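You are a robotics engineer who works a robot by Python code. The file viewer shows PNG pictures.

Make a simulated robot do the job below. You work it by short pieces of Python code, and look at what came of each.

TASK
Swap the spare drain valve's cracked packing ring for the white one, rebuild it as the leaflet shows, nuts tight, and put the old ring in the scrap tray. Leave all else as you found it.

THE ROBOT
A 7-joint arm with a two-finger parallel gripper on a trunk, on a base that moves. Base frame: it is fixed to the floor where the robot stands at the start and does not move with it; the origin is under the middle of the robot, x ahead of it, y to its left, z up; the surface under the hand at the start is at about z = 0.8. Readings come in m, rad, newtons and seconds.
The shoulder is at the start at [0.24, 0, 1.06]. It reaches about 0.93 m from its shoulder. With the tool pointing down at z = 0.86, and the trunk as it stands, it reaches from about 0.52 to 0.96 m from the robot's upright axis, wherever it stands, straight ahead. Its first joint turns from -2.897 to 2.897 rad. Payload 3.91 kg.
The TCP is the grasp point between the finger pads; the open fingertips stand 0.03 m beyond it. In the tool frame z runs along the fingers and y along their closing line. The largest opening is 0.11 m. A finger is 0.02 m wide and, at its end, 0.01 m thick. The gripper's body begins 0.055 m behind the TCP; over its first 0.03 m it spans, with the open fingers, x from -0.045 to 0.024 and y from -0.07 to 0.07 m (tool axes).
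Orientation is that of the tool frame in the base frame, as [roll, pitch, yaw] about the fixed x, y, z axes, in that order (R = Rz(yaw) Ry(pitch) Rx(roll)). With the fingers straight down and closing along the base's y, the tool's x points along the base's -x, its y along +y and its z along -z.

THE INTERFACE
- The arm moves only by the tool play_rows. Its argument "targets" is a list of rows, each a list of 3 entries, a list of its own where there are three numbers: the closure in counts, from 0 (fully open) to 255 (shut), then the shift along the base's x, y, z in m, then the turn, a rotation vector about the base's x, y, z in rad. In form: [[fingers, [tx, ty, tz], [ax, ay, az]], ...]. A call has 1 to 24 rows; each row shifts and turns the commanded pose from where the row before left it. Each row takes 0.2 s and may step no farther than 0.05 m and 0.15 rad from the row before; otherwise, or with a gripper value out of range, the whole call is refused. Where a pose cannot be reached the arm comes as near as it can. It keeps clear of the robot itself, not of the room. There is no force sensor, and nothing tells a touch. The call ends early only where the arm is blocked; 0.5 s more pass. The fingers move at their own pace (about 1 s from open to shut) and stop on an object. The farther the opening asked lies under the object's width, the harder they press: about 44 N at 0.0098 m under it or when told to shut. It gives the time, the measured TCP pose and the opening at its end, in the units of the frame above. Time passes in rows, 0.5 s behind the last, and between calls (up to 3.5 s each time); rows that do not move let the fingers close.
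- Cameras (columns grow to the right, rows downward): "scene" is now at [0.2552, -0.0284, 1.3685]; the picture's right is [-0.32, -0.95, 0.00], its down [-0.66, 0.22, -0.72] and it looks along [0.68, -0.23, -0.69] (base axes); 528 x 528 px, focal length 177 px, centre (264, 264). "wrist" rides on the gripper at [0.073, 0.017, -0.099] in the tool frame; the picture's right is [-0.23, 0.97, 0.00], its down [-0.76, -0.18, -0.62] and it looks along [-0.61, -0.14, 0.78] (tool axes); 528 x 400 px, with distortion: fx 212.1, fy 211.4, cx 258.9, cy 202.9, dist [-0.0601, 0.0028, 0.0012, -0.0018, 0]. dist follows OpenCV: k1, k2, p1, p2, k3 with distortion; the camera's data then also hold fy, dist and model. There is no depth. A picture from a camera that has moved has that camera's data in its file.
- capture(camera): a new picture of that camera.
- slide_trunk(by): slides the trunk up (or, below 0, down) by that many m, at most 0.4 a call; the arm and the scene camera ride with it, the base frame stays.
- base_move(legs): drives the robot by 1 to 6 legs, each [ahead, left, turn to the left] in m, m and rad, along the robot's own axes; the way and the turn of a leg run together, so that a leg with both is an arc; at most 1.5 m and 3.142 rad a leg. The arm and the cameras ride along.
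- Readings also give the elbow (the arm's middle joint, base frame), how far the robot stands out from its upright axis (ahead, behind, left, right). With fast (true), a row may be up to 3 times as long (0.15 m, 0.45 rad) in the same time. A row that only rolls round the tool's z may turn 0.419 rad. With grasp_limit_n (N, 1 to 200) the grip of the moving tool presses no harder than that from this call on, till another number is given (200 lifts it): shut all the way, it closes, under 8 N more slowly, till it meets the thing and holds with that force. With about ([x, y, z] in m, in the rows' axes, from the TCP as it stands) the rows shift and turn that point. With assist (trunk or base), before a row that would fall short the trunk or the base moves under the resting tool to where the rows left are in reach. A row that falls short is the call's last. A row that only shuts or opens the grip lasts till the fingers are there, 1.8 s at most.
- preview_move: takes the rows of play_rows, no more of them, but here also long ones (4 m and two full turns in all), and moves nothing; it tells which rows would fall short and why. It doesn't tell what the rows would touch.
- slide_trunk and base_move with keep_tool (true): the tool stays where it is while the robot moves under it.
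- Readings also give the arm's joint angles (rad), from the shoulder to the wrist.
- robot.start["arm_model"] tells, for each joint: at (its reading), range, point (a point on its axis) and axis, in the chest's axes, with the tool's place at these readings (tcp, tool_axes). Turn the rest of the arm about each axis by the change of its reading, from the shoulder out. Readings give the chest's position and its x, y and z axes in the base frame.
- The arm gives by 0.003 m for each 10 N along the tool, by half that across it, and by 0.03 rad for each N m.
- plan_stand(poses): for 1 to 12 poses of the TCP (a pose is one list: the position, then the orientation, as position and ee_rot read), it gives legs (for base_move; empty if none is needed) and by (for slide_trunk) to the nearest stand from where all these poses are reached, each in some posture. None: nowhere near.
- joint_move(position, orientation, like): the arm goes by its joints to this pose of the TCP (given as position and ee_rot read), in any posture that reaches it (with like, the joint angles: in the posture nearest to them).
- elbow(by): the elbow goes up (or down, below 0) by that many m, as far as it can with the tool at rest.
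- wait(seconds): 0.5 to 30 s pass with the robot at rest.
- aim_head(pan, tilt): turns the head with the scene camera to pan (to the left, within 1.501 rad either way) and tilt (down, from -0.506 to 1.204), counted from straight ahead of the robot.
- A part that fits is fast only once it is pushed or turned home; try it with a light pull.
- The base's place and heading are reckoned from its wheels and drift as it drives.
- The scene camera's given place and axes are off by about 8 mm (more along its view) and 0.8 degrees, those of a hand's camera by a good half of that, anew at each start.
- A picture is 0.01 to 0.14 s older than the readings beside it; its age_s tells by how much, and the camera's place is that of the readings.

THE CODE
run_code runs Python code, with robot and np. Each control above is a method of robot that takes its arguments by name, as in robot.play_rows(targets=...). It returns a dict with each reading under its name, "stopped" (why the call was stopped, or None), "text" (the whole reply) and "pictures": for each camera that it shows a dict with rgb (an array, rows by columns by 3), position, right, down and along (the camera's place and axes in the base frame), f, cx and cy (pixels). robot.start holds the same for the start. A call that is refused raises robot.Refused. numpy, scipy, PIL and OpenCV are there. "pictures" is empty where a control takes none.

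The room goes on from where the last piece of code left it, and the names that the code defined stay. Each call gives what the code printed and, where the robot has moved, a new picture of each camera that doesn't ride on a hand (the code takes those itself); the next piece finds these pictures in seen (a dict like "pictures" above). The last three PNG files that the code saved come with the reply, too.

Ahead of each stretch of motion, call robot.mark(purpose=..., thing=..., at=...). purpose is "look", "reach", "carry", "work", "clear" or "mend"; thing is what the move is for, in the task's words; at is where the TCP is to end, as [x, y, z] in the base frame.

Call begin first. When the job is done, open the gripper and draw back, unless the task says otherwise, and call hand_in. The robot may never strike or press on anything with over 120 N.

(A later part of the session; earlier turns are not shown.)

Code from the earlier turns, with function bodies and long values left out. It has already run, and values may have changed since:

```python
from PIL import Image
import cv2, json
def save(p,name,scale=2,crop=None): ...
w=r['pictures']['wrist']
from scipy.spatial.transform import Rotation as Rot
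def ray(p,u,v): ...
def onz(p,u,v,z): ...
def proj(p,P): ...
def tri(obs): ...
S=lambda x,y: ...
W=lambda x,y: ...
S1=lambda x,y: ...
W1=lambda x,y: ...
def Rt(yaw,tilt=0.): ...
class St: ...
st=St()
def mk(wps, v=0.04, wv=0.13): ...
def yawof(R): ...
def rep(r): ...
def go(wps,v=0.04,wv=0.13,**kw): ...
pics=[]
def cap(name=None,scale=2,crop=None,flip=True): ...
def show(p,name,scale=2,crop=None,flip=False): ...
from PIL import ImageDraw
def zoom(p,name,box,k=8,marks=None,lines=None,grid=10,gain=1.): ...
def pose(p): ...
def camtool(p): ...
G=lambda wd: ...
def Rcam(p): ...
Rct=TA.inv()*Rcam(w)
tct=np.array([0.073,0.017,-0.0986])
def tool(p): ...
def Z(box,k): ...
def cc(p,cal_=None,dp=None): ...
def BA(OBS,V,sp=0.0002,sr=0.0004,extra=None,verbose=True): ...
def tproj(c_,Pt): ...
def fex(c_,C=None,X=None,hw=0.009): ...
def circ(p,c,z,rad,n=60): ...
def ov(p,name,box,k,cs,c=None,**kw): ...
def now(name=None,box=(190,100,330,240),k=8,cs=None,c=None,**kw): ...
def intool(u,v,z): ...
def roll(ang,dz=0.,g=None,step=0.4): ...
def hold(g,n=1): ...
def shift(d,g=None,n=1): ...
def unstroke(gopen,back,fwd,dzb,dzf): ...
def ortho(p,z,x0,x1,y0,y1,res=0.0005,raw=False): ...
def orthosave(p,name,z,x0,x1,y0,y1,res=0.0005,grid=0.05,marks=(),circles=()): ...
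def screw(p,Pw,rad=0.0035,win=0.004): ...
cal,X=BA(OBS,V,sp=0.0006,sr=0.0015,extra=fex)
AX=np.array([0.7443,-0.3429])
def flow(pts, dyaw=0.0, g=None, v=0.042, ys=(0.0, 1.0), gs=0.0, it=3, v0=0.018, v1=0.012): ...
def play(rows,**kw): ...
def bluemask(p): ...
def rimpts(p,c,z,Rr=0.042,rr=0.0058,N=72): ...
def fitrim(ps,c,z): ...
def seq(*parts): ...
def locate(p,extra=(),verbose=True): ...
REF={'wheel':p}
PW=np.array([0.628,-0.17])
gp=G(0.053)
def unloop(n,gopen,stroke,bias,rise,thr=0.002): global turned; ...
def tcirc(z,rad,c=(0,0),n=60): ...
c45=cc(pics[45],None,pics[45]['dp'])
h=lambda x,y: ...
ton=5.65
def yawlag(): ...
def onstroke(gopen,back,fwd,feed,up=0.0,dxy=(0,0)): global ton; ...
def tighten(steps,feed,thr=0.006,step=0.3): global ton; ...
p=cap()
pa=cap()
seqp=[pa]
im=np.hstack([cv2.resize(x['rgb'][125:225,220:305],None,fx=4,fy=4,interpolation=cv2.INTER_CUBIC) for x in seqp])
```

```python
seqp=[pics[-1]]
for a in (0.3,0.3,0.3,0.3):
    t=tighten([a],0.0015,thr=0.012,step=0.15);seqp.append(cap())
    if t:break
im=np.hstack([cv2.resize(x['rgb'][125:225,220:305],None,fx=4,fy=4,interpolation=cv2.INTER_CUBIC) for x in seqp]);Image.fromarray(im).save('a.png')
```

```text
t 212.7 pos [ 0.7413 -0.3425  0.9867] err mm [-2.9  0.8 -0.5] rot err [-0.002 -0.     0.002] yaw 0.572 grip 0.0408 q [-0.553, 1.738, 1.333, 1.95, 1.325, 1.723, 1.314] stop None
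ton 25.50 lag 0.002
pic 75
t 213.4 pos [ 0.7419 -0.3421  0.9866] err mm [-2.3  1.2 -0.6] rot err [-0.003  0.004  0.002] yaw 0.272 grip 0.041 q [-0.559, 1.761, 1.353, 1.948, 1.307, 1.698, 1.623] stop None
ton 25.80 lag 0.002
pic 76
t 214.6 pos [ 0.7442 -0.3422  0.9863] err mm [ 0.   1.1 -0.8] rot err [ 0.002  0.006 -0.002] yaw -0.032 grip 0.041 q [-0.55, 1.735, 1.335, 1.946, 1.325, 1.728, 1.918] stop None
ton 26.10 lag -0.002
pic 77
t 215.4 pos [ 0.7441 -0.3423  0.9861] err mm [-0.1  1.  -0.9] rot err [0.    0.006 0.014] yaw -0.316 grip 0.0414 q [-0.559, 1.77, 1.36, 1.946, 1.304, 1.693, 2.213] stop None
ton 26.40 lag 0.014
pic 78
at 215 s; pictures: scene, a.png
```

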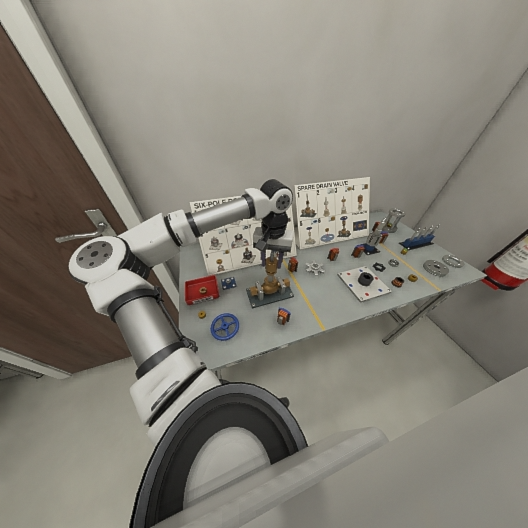

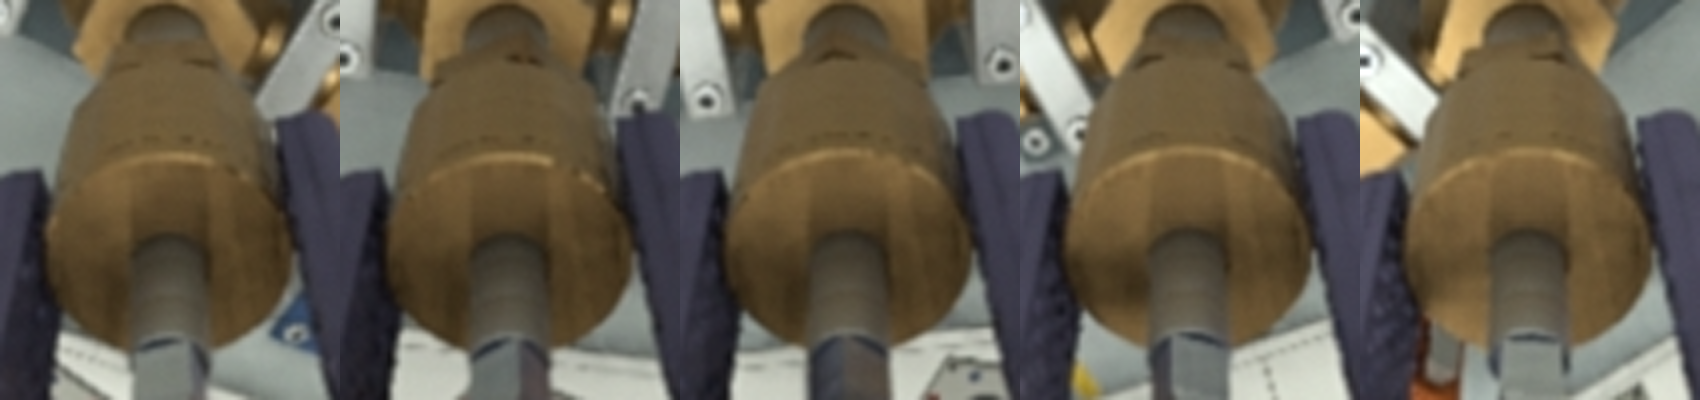

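```python
def topview(p,z,rad=0.023,res=0.00015):
    if 'dp' not in p: locate(p,verbose=False)
    q=cc(p,None,p['dp']);xs=np.arange(rad,-rad,-res);XX,YY=np.meshgrid(AX[0]+xs,AX[1]+xs,indexing='ij')
    uv=proj(q,np.c_[XX.ravel(),YY.ravel(),np.full(XX.size,z)]).astype(np.float32).reshape(*XX.shape,2)
    return cv2.remap(p['rgb'],uv[...,0],uv[...,1],cv2.INTER_CUBIC)
def hp(im):
    g=im.astype(np.float32).mean(2);d=(g-cv2.GaussianBlur(g,(0,0),10))/(cv2.GaussianBlur(g,(0,0),10)+5);return np.clip(128+d*1400,0,255).astype(np.uint8)
ids=[27,72,73,74,75,76,77,78]
T=[hp(topview(pics[i],0.980)) for i in ids]
Image.fromarray(np.vstack([np.hstack(T[:4]),np.hstack(T[4:])])).save('a.png')
for i,n in((27,'b.png'),(78,'c.png')):
    q=cc(pics[i],None,pics[i]['dp']);zoom(pics[i],n,(220,125,305,235),8,lines=[circ(q,AX,z,rad) for z,rad in[(1.004,.0055),(0.980,.02),(0.980,.0064)]],gain=1.4)
```

```text
at 215 s; pictures: a.png, b.png, c.png
```

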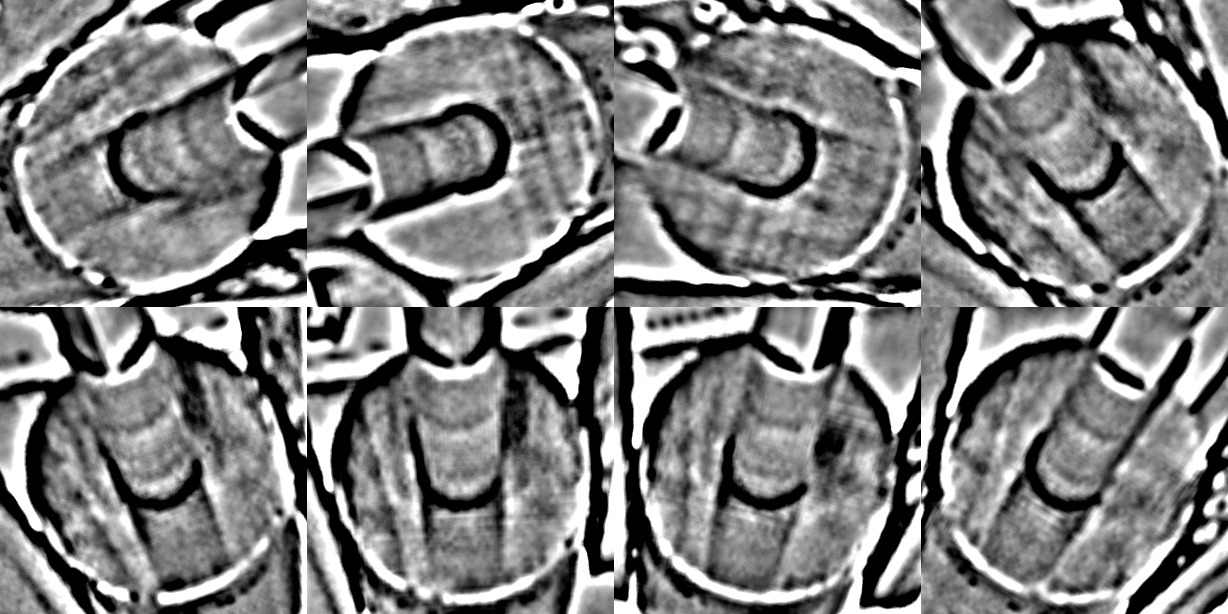

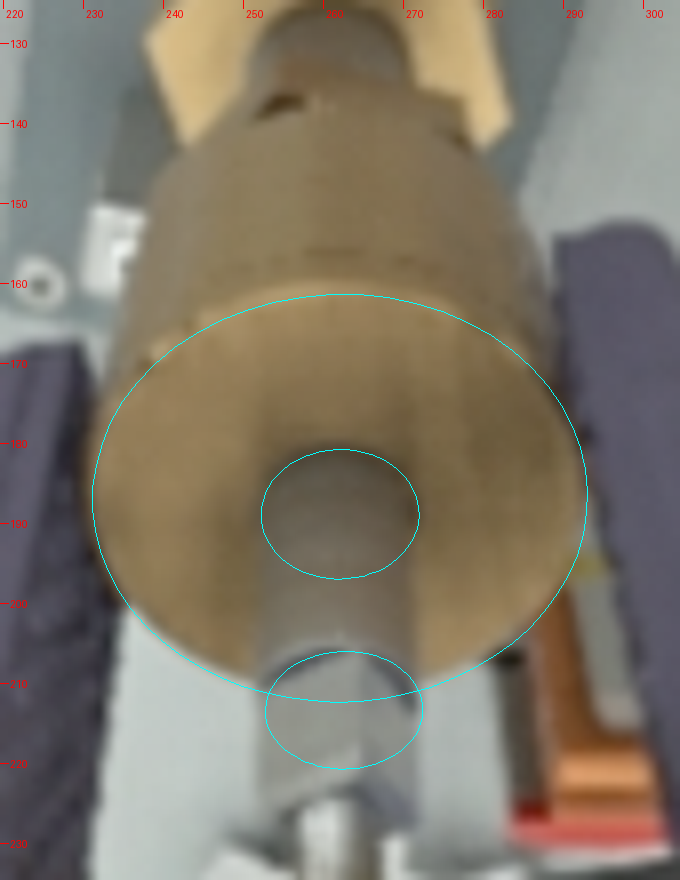

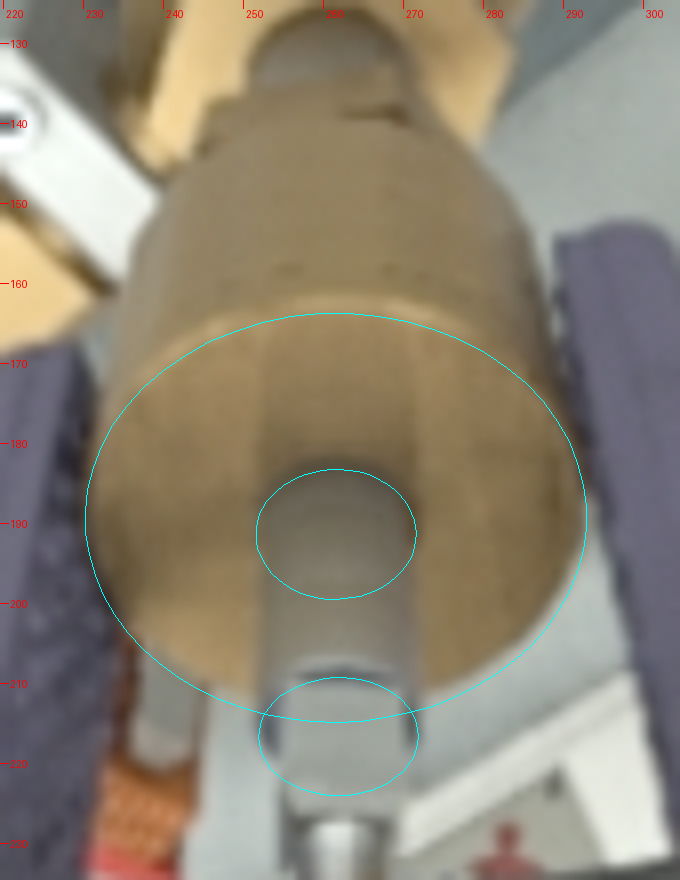

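```python
def strip(ids,box,k,name,cols=3,gain=1.4,hpf=False):
    T=[]
    for i in ids:
        a=pics[i]['rgb'][box[1]:box[3],box[0]:box[2]]
        a=cv2.resize((255*(a/255.)**(1/gain)).astype(np.uint8),None,fx=k,fy=k,interpolation=cv2.INTER_CUBIC)
        if hpf:
            g=a.astype(np.float32).mean(2);m=cv2.GaussianBlur(g,(0,0),3*k);a=np.dstack([np.clip(128+(g-m)/(m+5)*1100,0,255).astype(np.uint8)]*3)
        a=np.ascontiguousarray(a);cv2.putText(a,str(i),(5,20),0,0.7,(255,0,0),2);T.append(a)
    while len(T)%cols:T.append(T[0]*0)
    Image.fromarray(np.vstack([np.hstack(T[j:j+cols]) for j in range(0,len(T),cols)])).save(name)
strip(range(70,79),(226,130,298,180),7,'a.png')
strip(range(70,79),(226,130,298,180),7,'b.png',hpf=True)
```

```text
at 215 s; pictures: a.png, b.png
```

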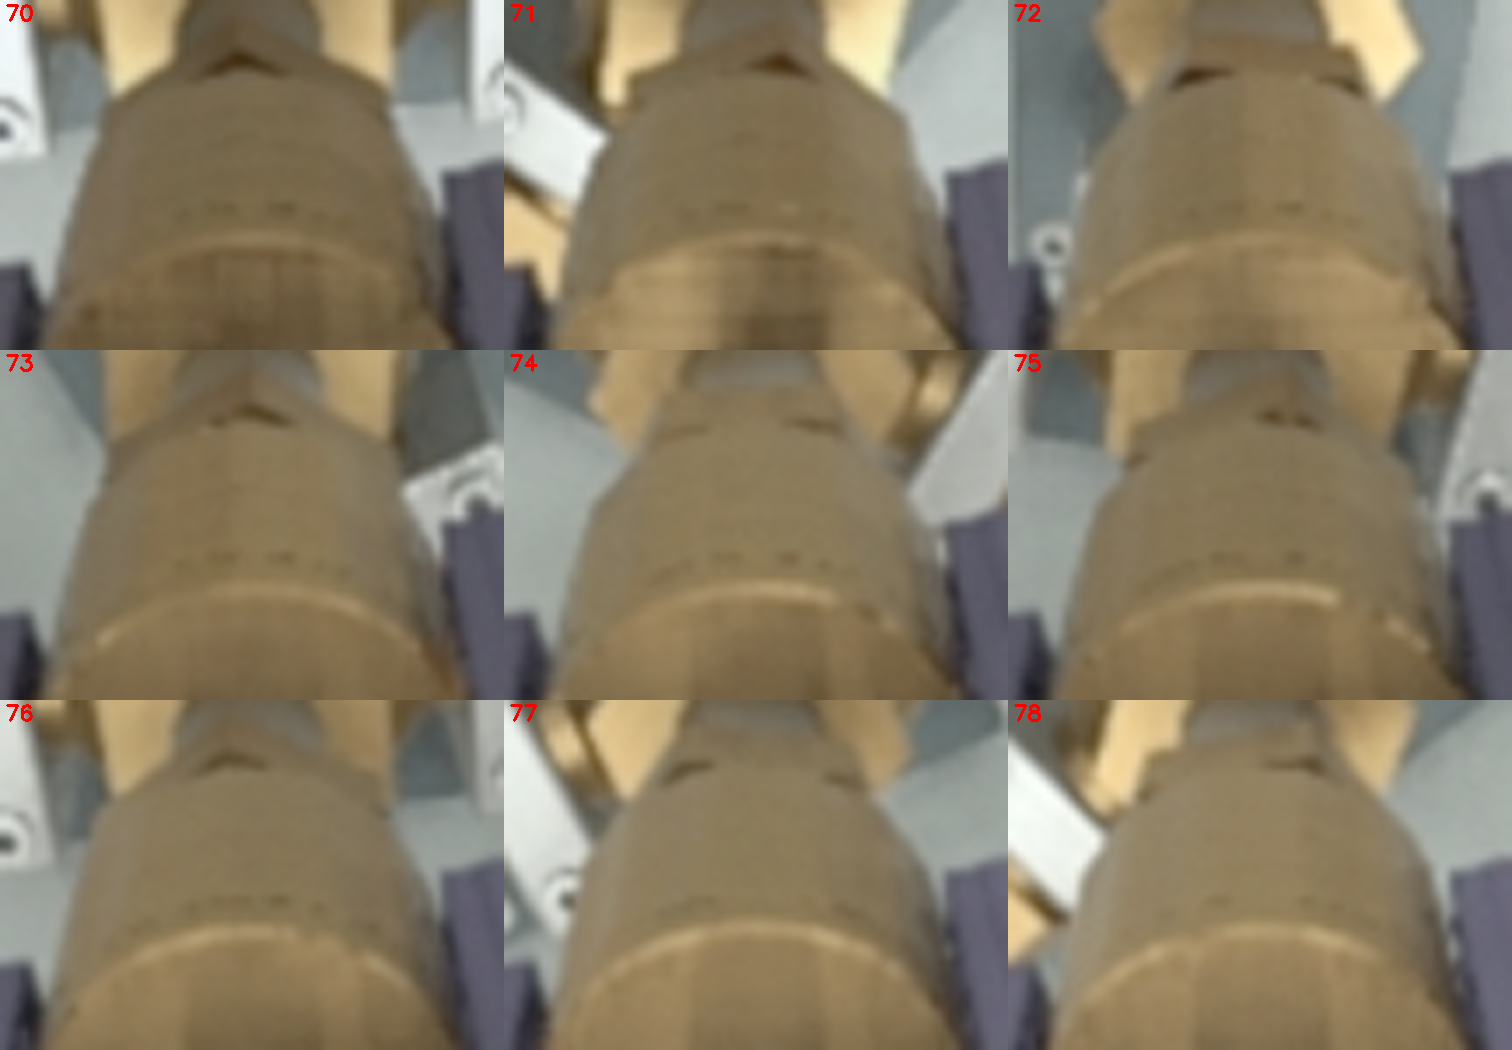

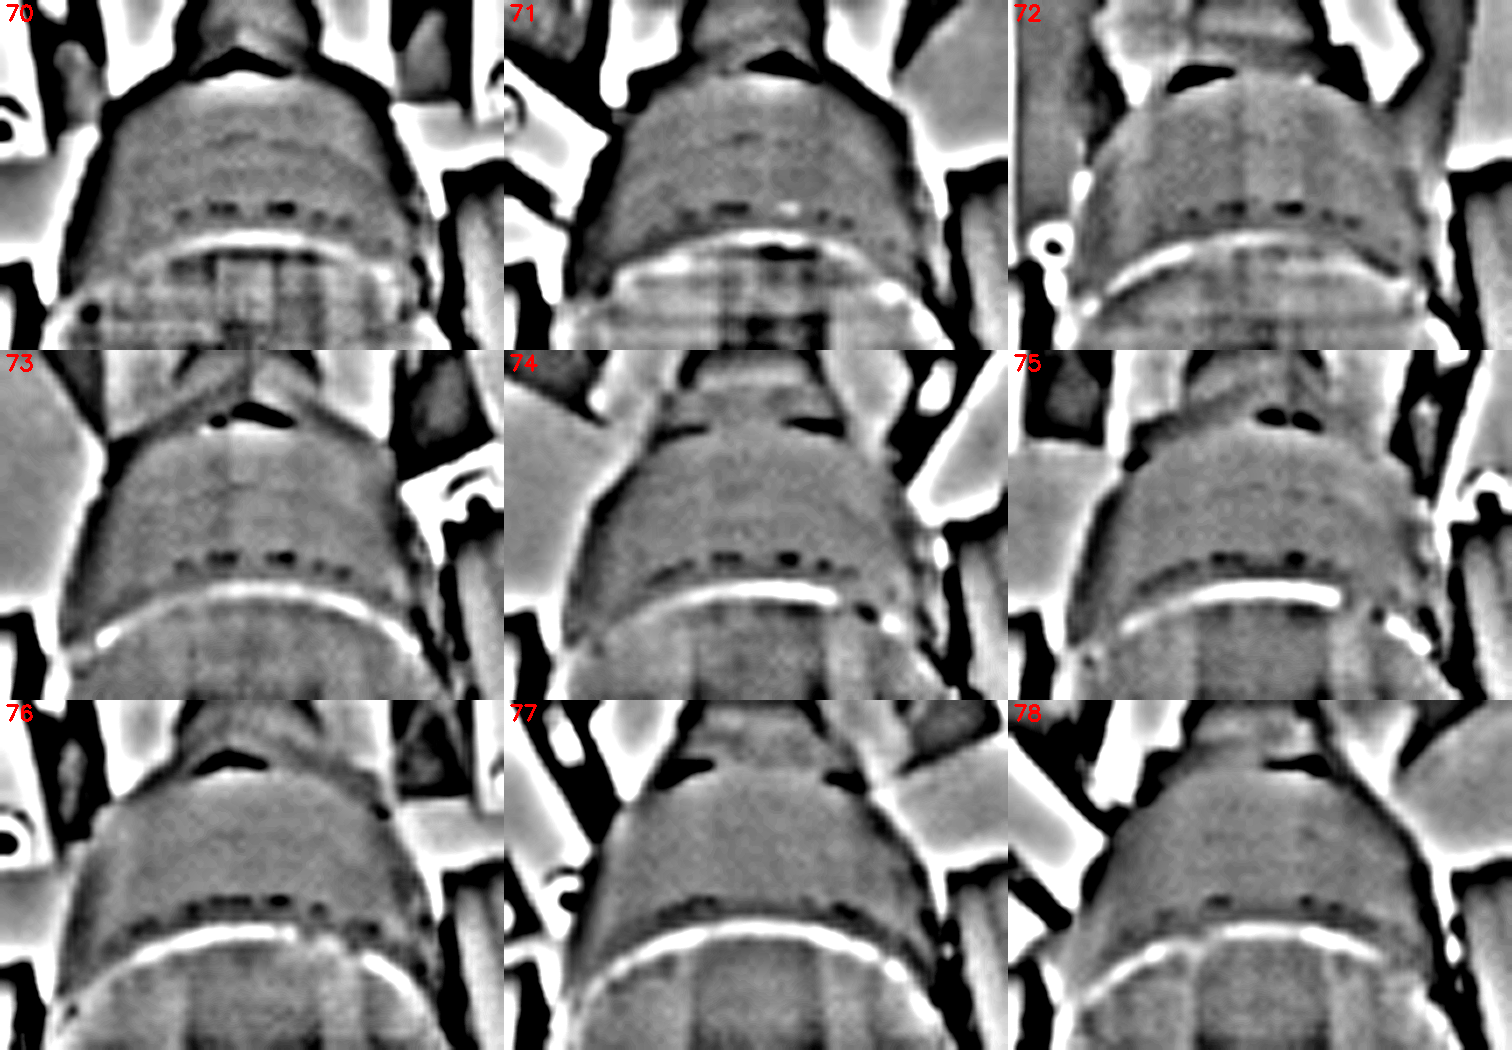

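```python
n0=len(pics)
for a in (0.13,0.13,0.13,0.13):
    play(roll(-a,0,g=255,step=0.15));ton+=a;print('ton %.2f lag %.3f w %.4f'%(ton,yawlag(),st.r['grip_width']));cap()
    if yawlag()>0.05:break
strip([78]+list(range(n0,len(pics))),(222,128,302,218),6,'a.png')
```

```text
t 215.9 pos [ 0.744  -0.3423  0.9859] err mm [-0.2  1.  -1.1] rot err [0.004 0.004 0.008] yaw -0.452 grip 0.0416 q [-0.553, 1.758, 1.353, 1.946, 1.312, 1.707, 2.346] stop None
ton 26.53 lag 0.008 w 0.0416
pic 79
t 216.5 pos [ 0.7433 -0.343   0.985 ] err mm [-0.9  0.3 -2. ] rot err [0.002 0.004 0.007] yaw -0.583 grip 0.0413 q [-0.55, 1.745, 1.346, 1.946, 1.319, 1.717, 2.473] stop None
ton 26.66 lag 0.007 w 0.0413
pic 80
t 217.0 pos [ 0.7435 -0.3432  0.9848] err mm [-0.7  0.1 -2.2] rot err [0.003 0.005 0.013] yaw -0.707 grip 0.0413 q [-0.548, 1.735, 1.339, 1.946, 1.328, 1.728, 2.594] stop None
ton 26.79 lag 0.013 w 0.0413
pic 81
t 217.5 pos [ 0.7436 -0.3433  0.9848] err mm [-0.6  0.  -2.2] rot err [0.003 0.005 0.008] yaw -0.842 grip 0.0414 q [-0.545, 1.724, 1.33, 1.946, 1.335, 1.74, 2.726] stop None
ton 26.92 lag 0.008 w 0.0414
pic 82
at 217 s; pictures: scene, a.png
```

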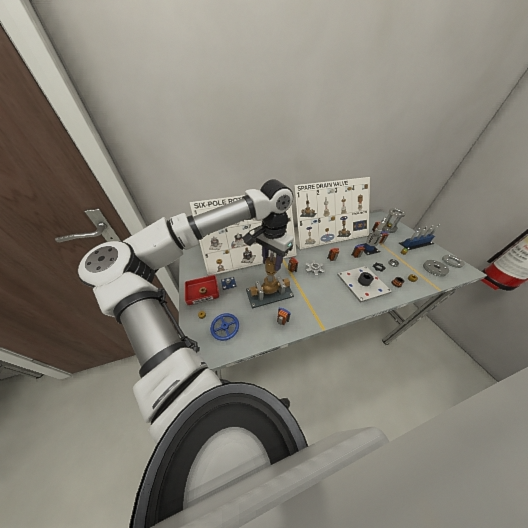

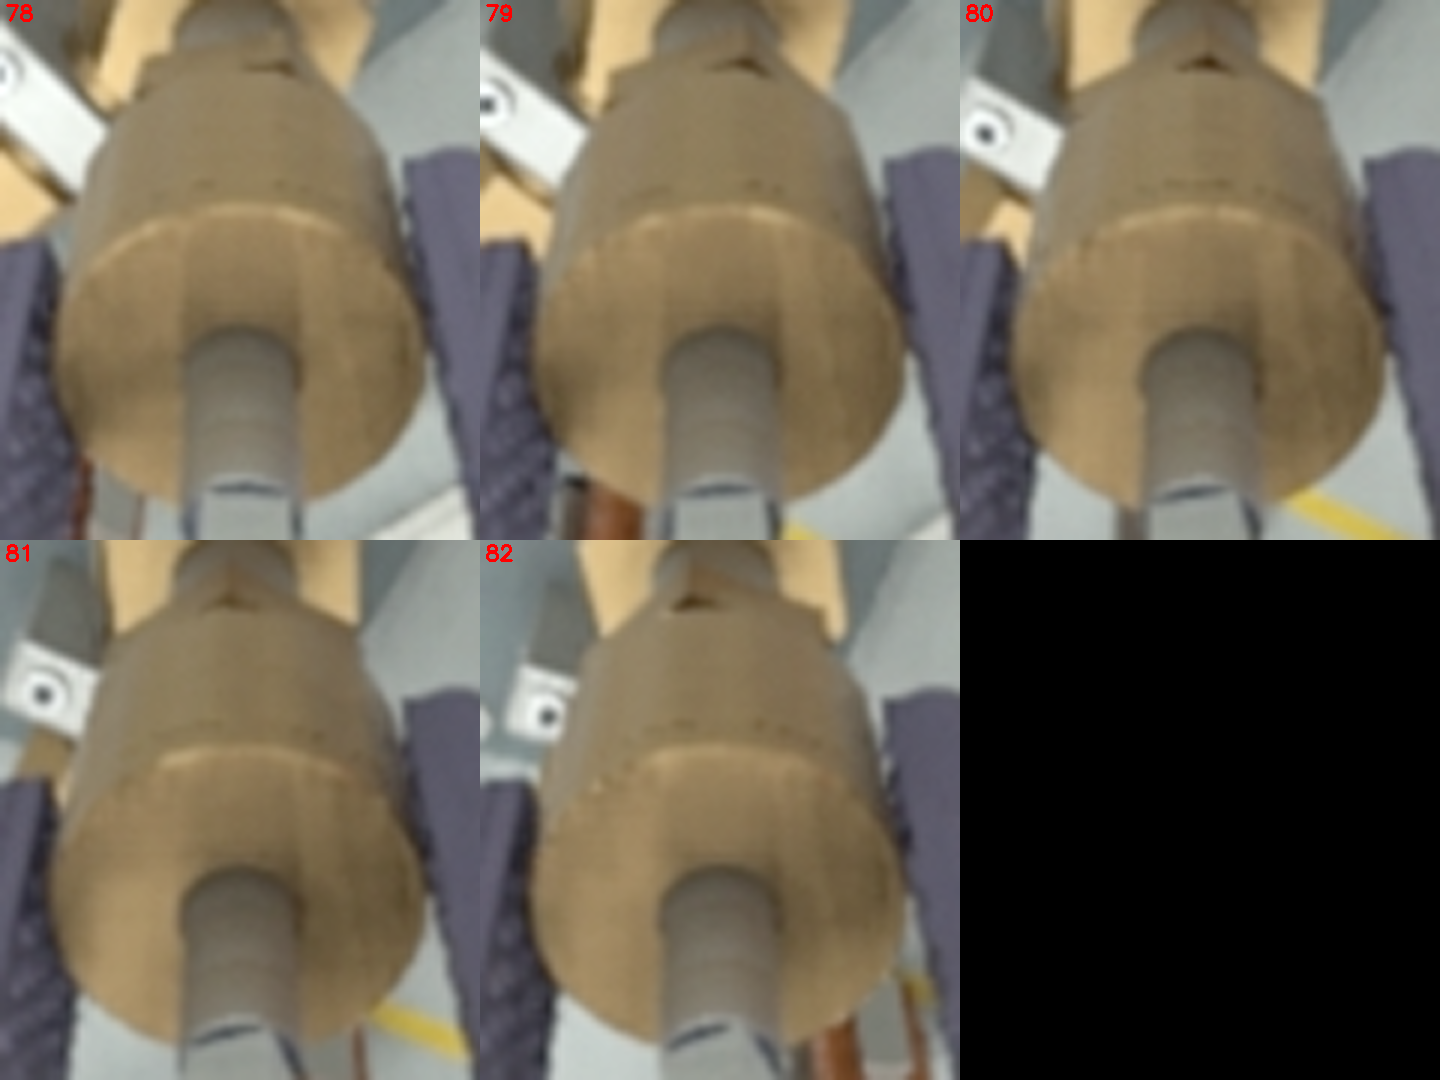

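```python
def tcam():
    M=(Rot.from_rotvec(cal[3:])*Rct).as_matrix()
    q=dict(w);q['position']=tct+cal[:3];q['right'],q['down'],q['along']=M.T;return q
def polar(p,z,c,r0=0.009,r1=0.018,s1=0.6,s2=2.0):
    g=p['rgb'].astype(np.float32).mean(2);g=np.log(g+5);g=cv2.GaussianBlur(g,(0,0),s1)-cv2.GaussianBlur(g,(0,0),s2)
    th=np.arange(720)*np.pi/360;rs=np.arange(r0,r1,0.0003)
    Pt=np.stack([c[0]+np.outer(rs,np.cos(th)),c[1]+np.outer(rs,np.sin(th)),np.full((len(rs),720),z)],-1)
    uv=proj(tcam(),Pt.reshape(-1,3)).astype(np.float32).reshape(len(rs),720,2)
    a=cv2.remap(g,uv[...,0],uv[...,1],cv2.INTER_CUBIC)
    m=np.abs(uv[...,0]-261.5)>15
    return np.clip(a,-0.02,0.02),m
def rotcorr(i,j,z=0.006,**kw):
    a,m=polar(pics[i],z,(0,0),**kw);b_,m2=polar(pics[j],z,(0,0),**kw);out=[]
    sh=np.arange(-80,81)
    for k in sh:
        bb=np.roll(b_,k,1);mm=m&np.roll(m2,k,1);out.append(np.corrcoef(a[mm],bb[mm])[0,1])
    return sh*np.pi/360,np.array(out)
import matplotlib;matplotlib.use('Agg');import matplotlib.pyplot as plt
fig,ax=plt.subplots(4,3,figsize=(15,11))
for k,i in enumerate(range(70,82)):
    x,y=rotcorr(i,i+1,r1=0.0165);dy=(tool(pics[i+1])[1]*tool(pics[i])[1].inv()).as_rotvec()[2]
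    A=ax.flat[k];A.plot(x,y);A.axvline(dy,c='r');A.axvline(-dy,c='orange');A.axvline(0,c='k');A.set_title('%d-%d'%(i,i+1))
plt.tight_layout();plt.savefig('a.png',dpi=80)
```

```text
Traceback (most recent call last):
  File "code72", line 19, in <module>
    import matplotlib;matplotlib.use('Agg');import matplotlib.pyplot as plt
    ^^^^^^^^^^^^^^^^^
ModuleNotFoundError: No module named 'matplotlib'
at 217 s; pictures: none, as the robot has not moved
```

```python
def plotc(pairs,name,cols=3,**kw):
    Wd,H=400,200;im=Image.new('RGB',(Wd*cols,H*(-(-len(pairs)//cols))),'white');d=ImageDraw.Draw(im)
    for k,(i,j) in enumerate(pairs):
        x,y=rotcorr(i,j,**kw);dy=(tool(pics[j])[1]*tool(pics[i])[1].inv()).as_rotvec()[2]
        ox,oy=(k%cols)*Wd,(k//cols)*H;fx=lambda v:ox+Wd/2+v/0.72*Wd/2;fy=lambda v:oy+H*0.75-v*H*0.7
        d.rectangle([ox,oy,ox+Wd,oy+H],outline='gray');d.line([ox,fy(0),ox+Wd,fy(0)],fill='lightgray')
        for v,c_ in((0,'black'),(dy,'red'),(-dy,'orange')):
            if abs(v)<.7:d.line([fx(v),oy,fx(v),oy+H],fill=c_)
        d.line([(fx(a),fy(b_)) for a,b_ in zip(x,y)],fill='blue');d.text((ox+5,oy+5),'%d-%d'%(i,j),fill='black')
    im.save(name)
plotc([(i,i+1) for i in range(70,82)]+[(78,80),(78,81),(79,82)],'a.png',r1=0.0165)
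```

```text
at 217 s; pictures: a.png
```

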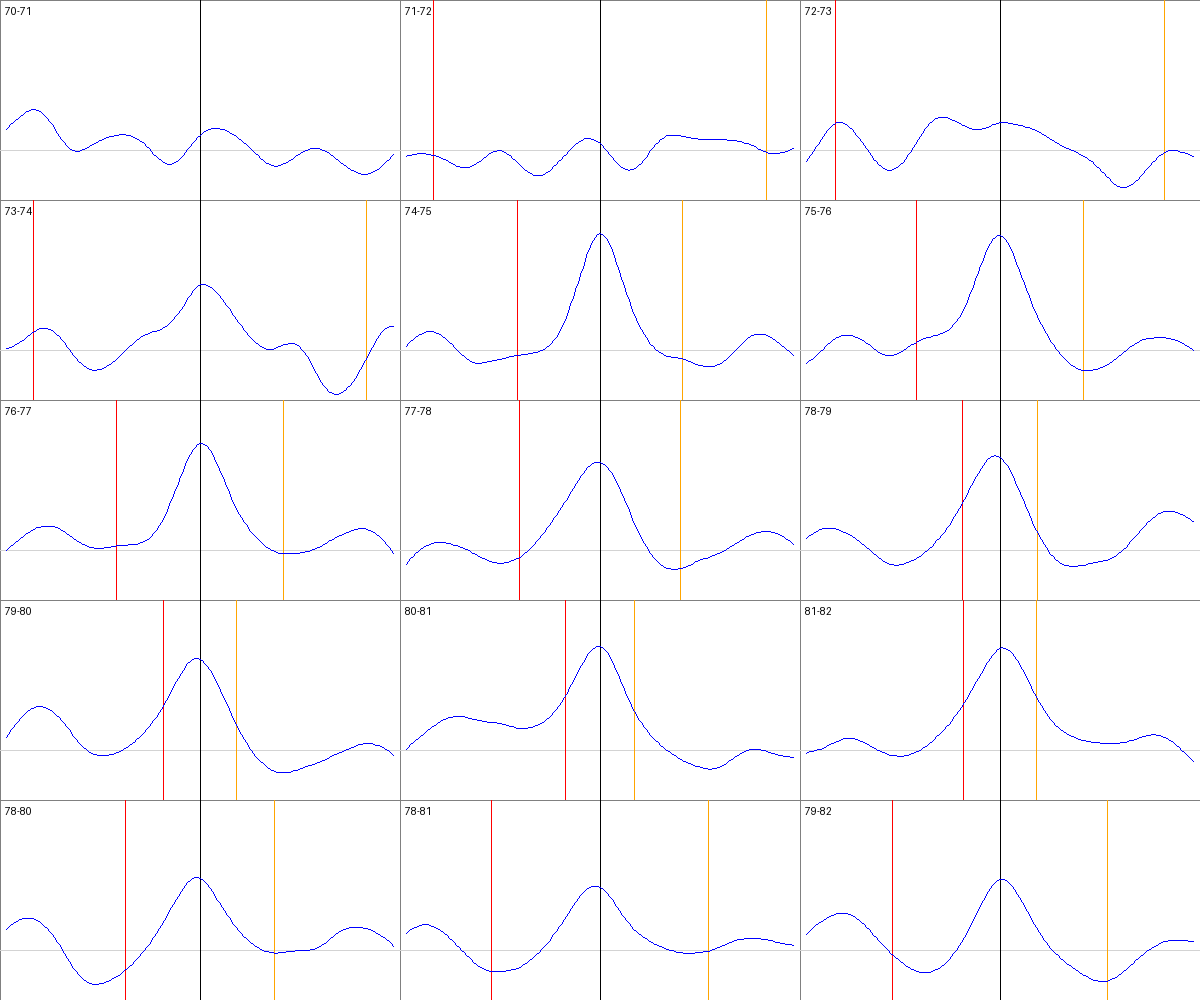

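```python
def rotcorr(i,j,z=0.006,R_=160,**kw):
    a,m=polar(pics[i],ZT.get(i,z),CT.get(i,(0,0)),**kw);b_,m2=polar(pics[j],ZT.get(j,z),CT.get(j,(0,0)),**kw);out=[]
    sh=np.arange(-80,81)
    for k in sh:
        bb=np.roll(b_,k,1);mm=m&np.roll(m2,k,1);out.append(np.corrcoef(a[mm],bb[mm])[0,1])
    return sh*np.pi/360,np.array(out)
ZT={67:0.0035,68:0.0055,69:0.0055,27:0.008,26:0.008};CT={}
plotc([(67,68),(68,69),(69,82),(68,82),(67,82),(27,82)],'a.png',r1=0.0165)
strip([27,67,68,69,76,82],(226,155,298,218),7,'b.png',hpf=True)
```

```text
at 217 s; pictures: a.png, b.png
```

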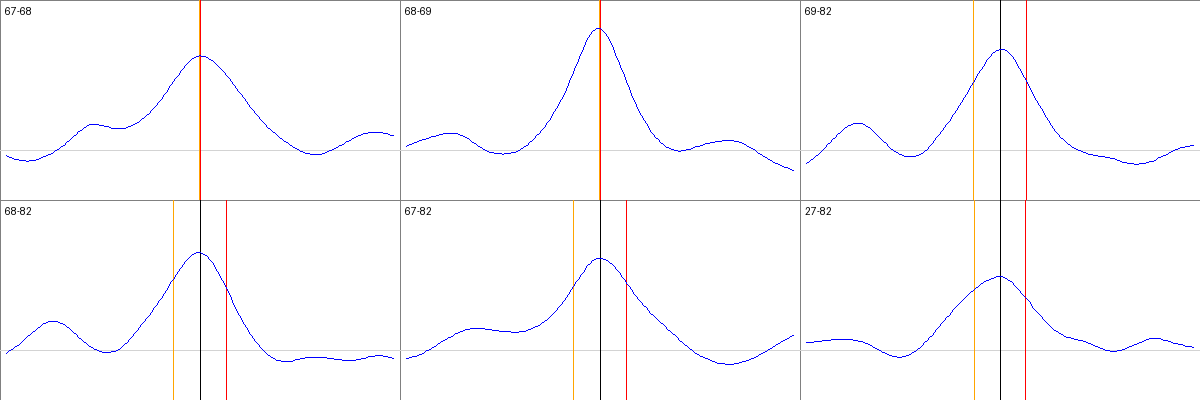

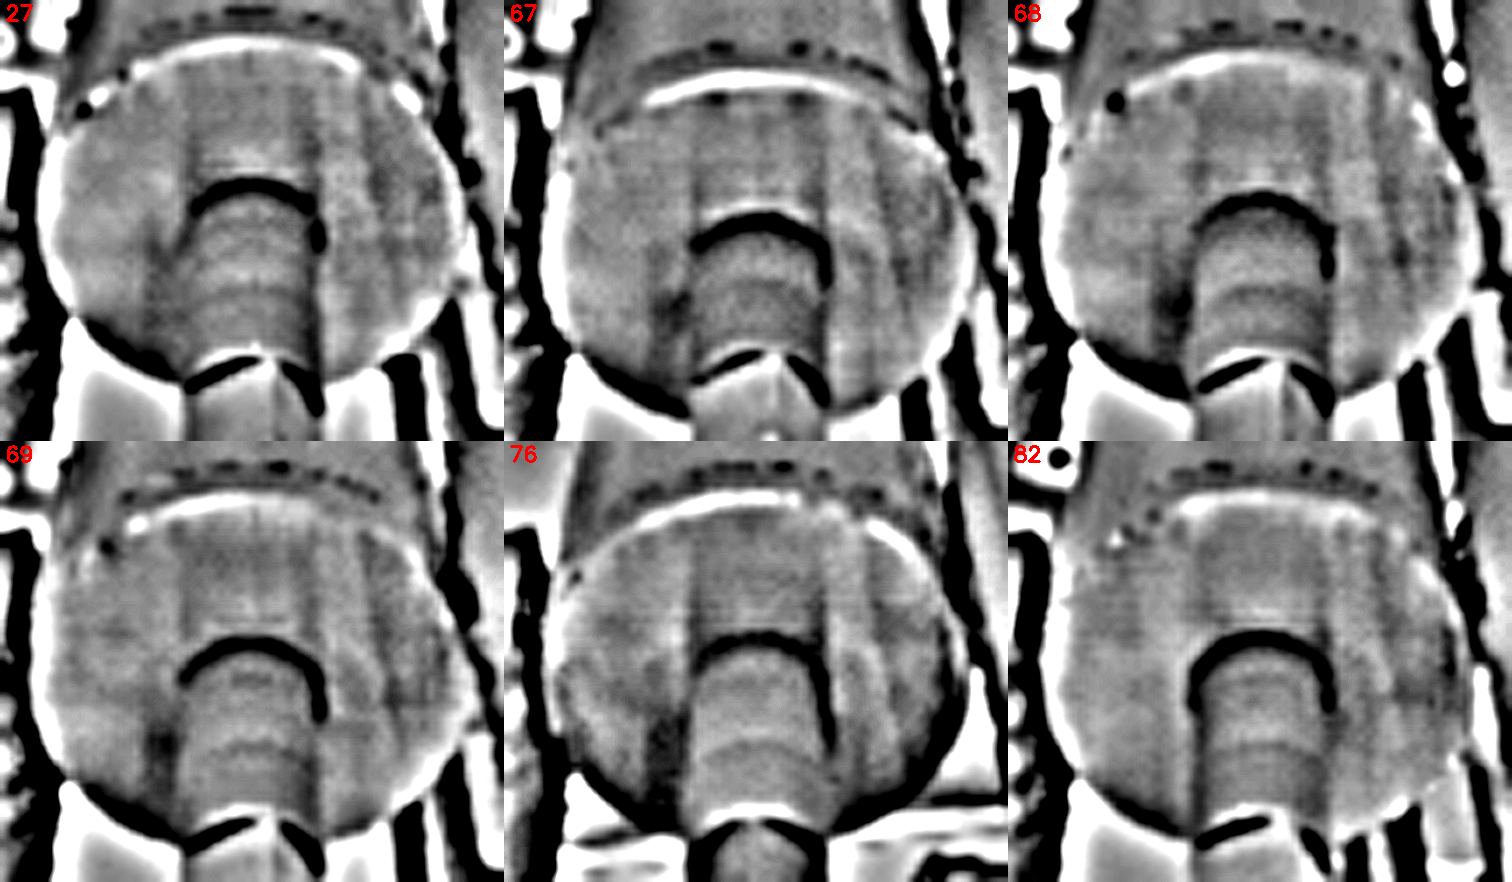

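```python
def side(p,rad=0.0206,z0=0.014,z1=0.036,A=1.1):
    g=np.log(p['rgb'].astype(np.float32).mean(2)+5)
    th=np.arange(-A,A,0.01)+0.22;zs=np.arange(z0,z1,0.0005)
    Pt=np.stack([np.outer(zs*0+rad,np.cos(th)),np.outer(zs*0+rad,np.sin(th)),np.outer(zs,th*0+1)],-1)
    uv=proj(tcam(),Pt.reshape(-1,3)).astype(np.float32).reshape(len(zs),len(th),2)
    return th,cv2.remap(g,uv[...,0],uv[...,1],cv2.INTER_CUBIC).mean(0)
from scipy.ndimage import gaussian_filter1d as gf
ids=list(range(70,83));im=Image.new('RGB',(1200,len(ids)*70),'white');d=ImageDraw.Draw(im)
for k,i in enumerate(ids):
    th,y=side(pics[i]);dy=gf(y,2,order=1);dy=np.clip(dy*8000,-34,34)
    d.line([0,k*70+35,1200,k*70+35],fill='lightgray');d.line([(50+j*5,k*70+35-v) for j,v in enumerate(dy)],fill='blue')
    yw=yawof(tool(pics[i])[1]);d.text((2,k*70+5),'%d %.2f'%(i,yw),fill='black')
for a in np.arange(-1.1,1.1,0.1): d.line([50+(a+1.1)*500,0,50+(a+1.1)*500,5],fill='red')
im.save('a.png')
```

```text
at 217 s; pictures: a.png
```

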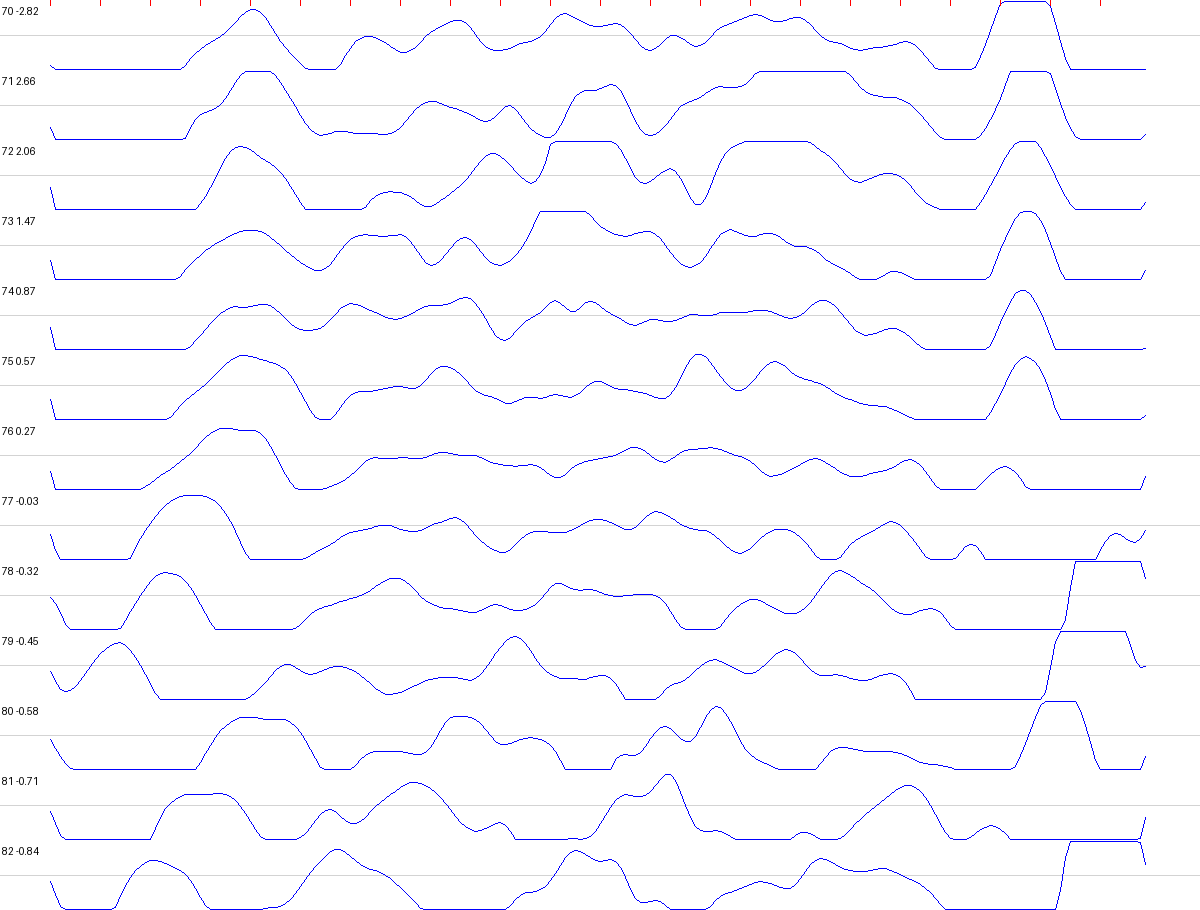

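```python
pt=REF['wheel_table'];locate(pt);qt=cc(pt,None,pt['dp'])
Pw=onz(c45,*h(506,414),0.811);print(Pw,onz(qt,261.0,157.3,0.811))
robot.mark(purpose='clear',thing='packing nut',at=[*AX,1.075])
g1=G(0.06)
play(hold(g1)+shift([0,0,0.014],g=g1)+shift([0,0,0.026],g=g1))
p=cap();P,R=locate(p);q=cc(p,None,p['dp'])
zoom(p,'b.png',(215,100,310,215),8,lines=[circ(q,AX,z,rad) for z,rad in[(1.004,.0055),(0.980,.02),(0.980,.0064)]],gain=1.2)
robot.mark(purpose='reach',thing='handwheel',at=[*PW,0.8315])
play(flow([np.r_[AX,1.115],[0.66,-0.21,1.10],np.r_[PW,0.98],np.r_[PW,0.858]],dyaw=0.342-st.yaw,g=0,ys=(0.05,0.8),v0=0.035))
p=cap();P,R=locate(p);q=cc(p,None,p['dp'])
zoom(p,'a.png',(170,70,360,230),6,lines=[circ(q,Pw,0.805,.0475),circ(q,Pw,0.811,.012)])
```

```text
located 0 [ 0.6277 -0.1698  0.8637] d [-0.223   0.295  -0.1995  0.      0.      0.    ] tilt [ 0.0025  0.0016 -0.    ] resid None
[ 0.6277 -0.1723  0.811 ] [ 0.6273 -0.1698  0.811 ]
t 219.4 pos [ 0.7436 -0.344   1.0263] err mm [-0.6 -0.7 -0.7] rot err [ 0.003  0.005 -0.011] yaw -0.861 grip 0.0601 q [-0.534, 1.773, 1.264, 1.904, 1.272, 1.791, 2.751] stop None
pic 83
  located 4 [ 0.7435 -0.3428  1.0258] d [ 1.032   1.1487  0.1491 -0.0932 -0.0077  1.2651] tilt [0.0021 0.0045 0.    ] resid 0.23811544114653316
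t 222.5 pos [ 0.6262 -0.169   0.8541] err mm [-1.8  1.  -3.9] rot err [ 0.001  0.002 -0.006] yaw 0.336 grip 0.1098 q [-1.211, 1.689, 1.618, 2.428, 1.525, 1.452, 1.778] stop None
pic 84
  located 0 [ 0.6269 -0.1693  0.8554] d [-0.6605  0.333  -1.2539  0.      0.      0.    ] tilt [0.0011 0.     0.    ] resid None
at 222 s; pictures: scene, b.png, a.png
```

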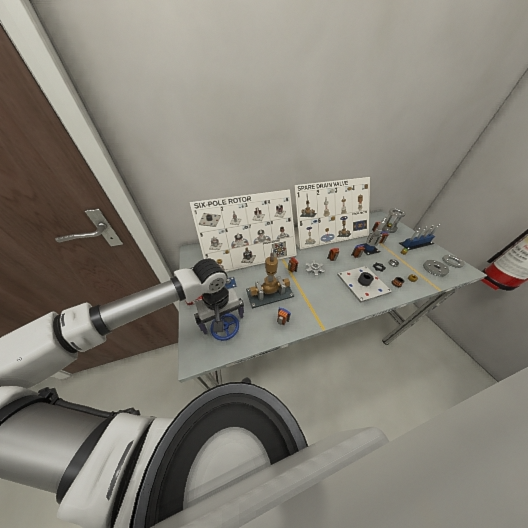

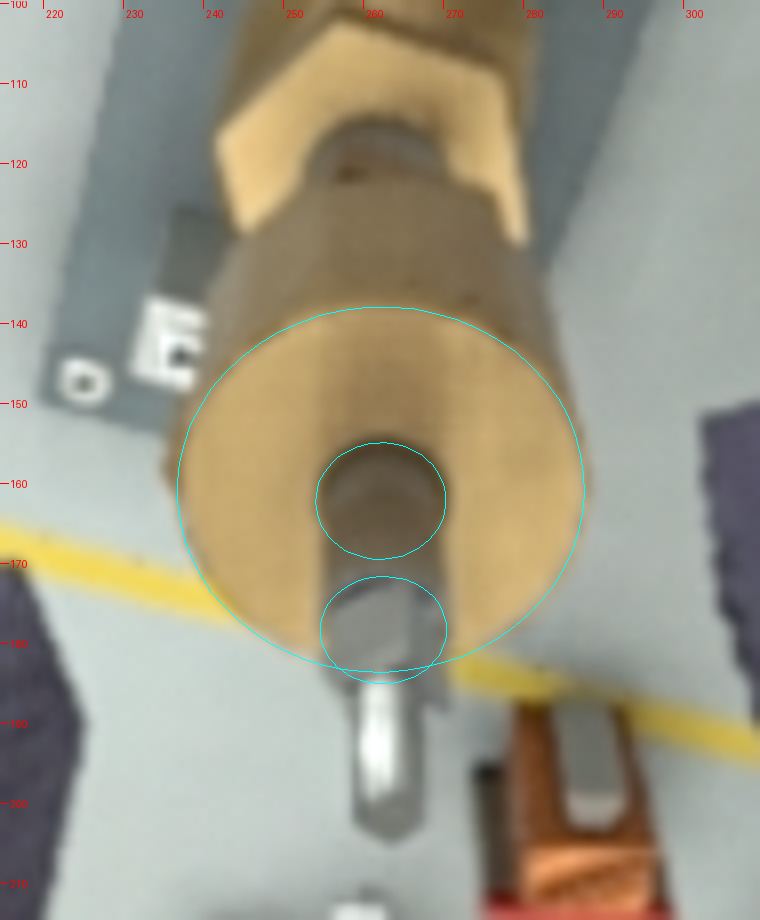

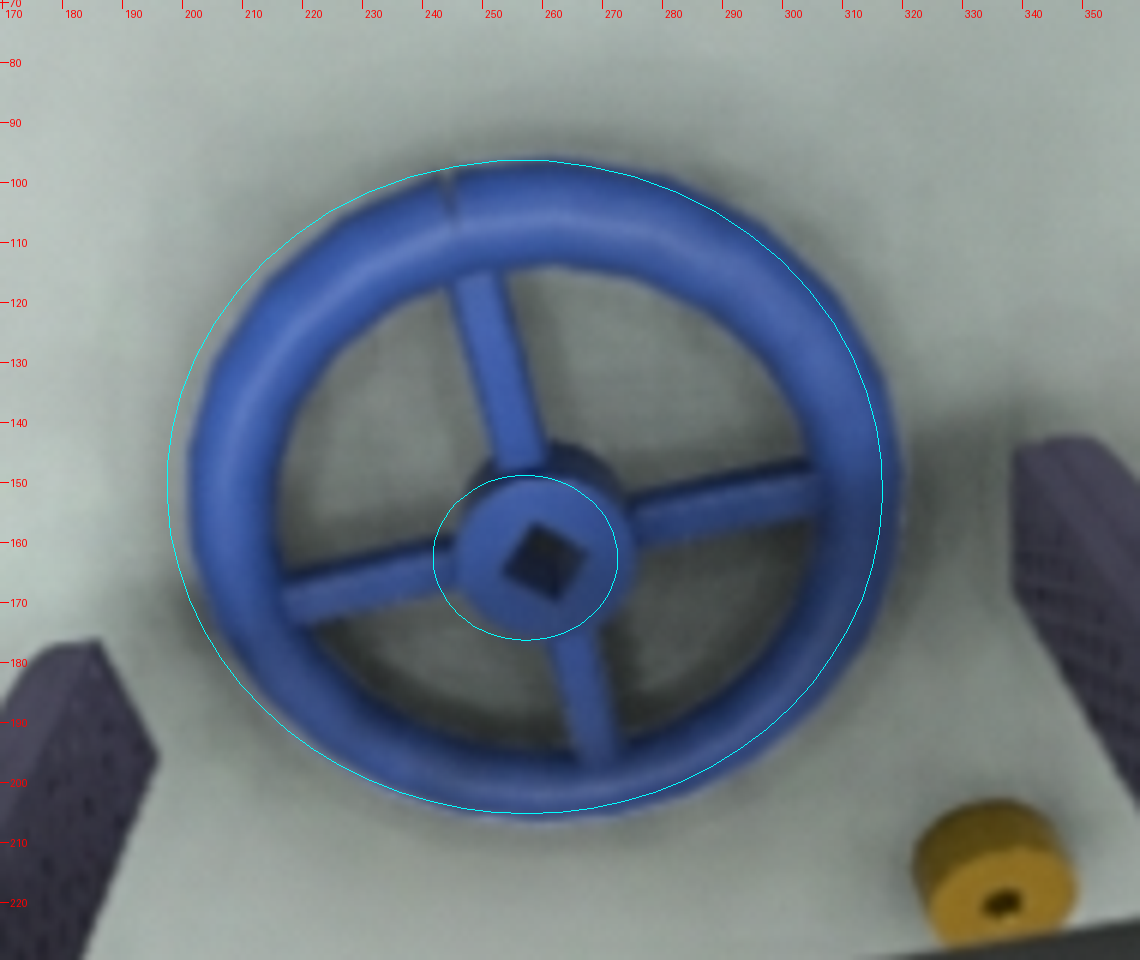

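```python
Pw2=onz(q,260.4,163.3,0.811);print(Pw2)
play(flow([st.p+np.r_[Pw2[:2],0.832]-P],v0=0.014,v1=0.008)+hold(255))
p=cap()
strip([21,len(pics)-1],(185,95,340,230),5,'a.png',cols=2,gain=1.2)
```

```text
[ 0.6275 -0.1698  0.811 ]
t 224.6 pos [ 0.6282 -0.1707  0.8332] err mm [-0.5 -0.2 -1.4] rot err [ 0.001  0.002 -0.006] yaw 0.336 grip 0.0948 q [-1.201, 1.667, 1.682, 2.423, 1.588, 1.426, 1.77] stop None
pic 85
at 225 s; pictures: scene, a.png
```

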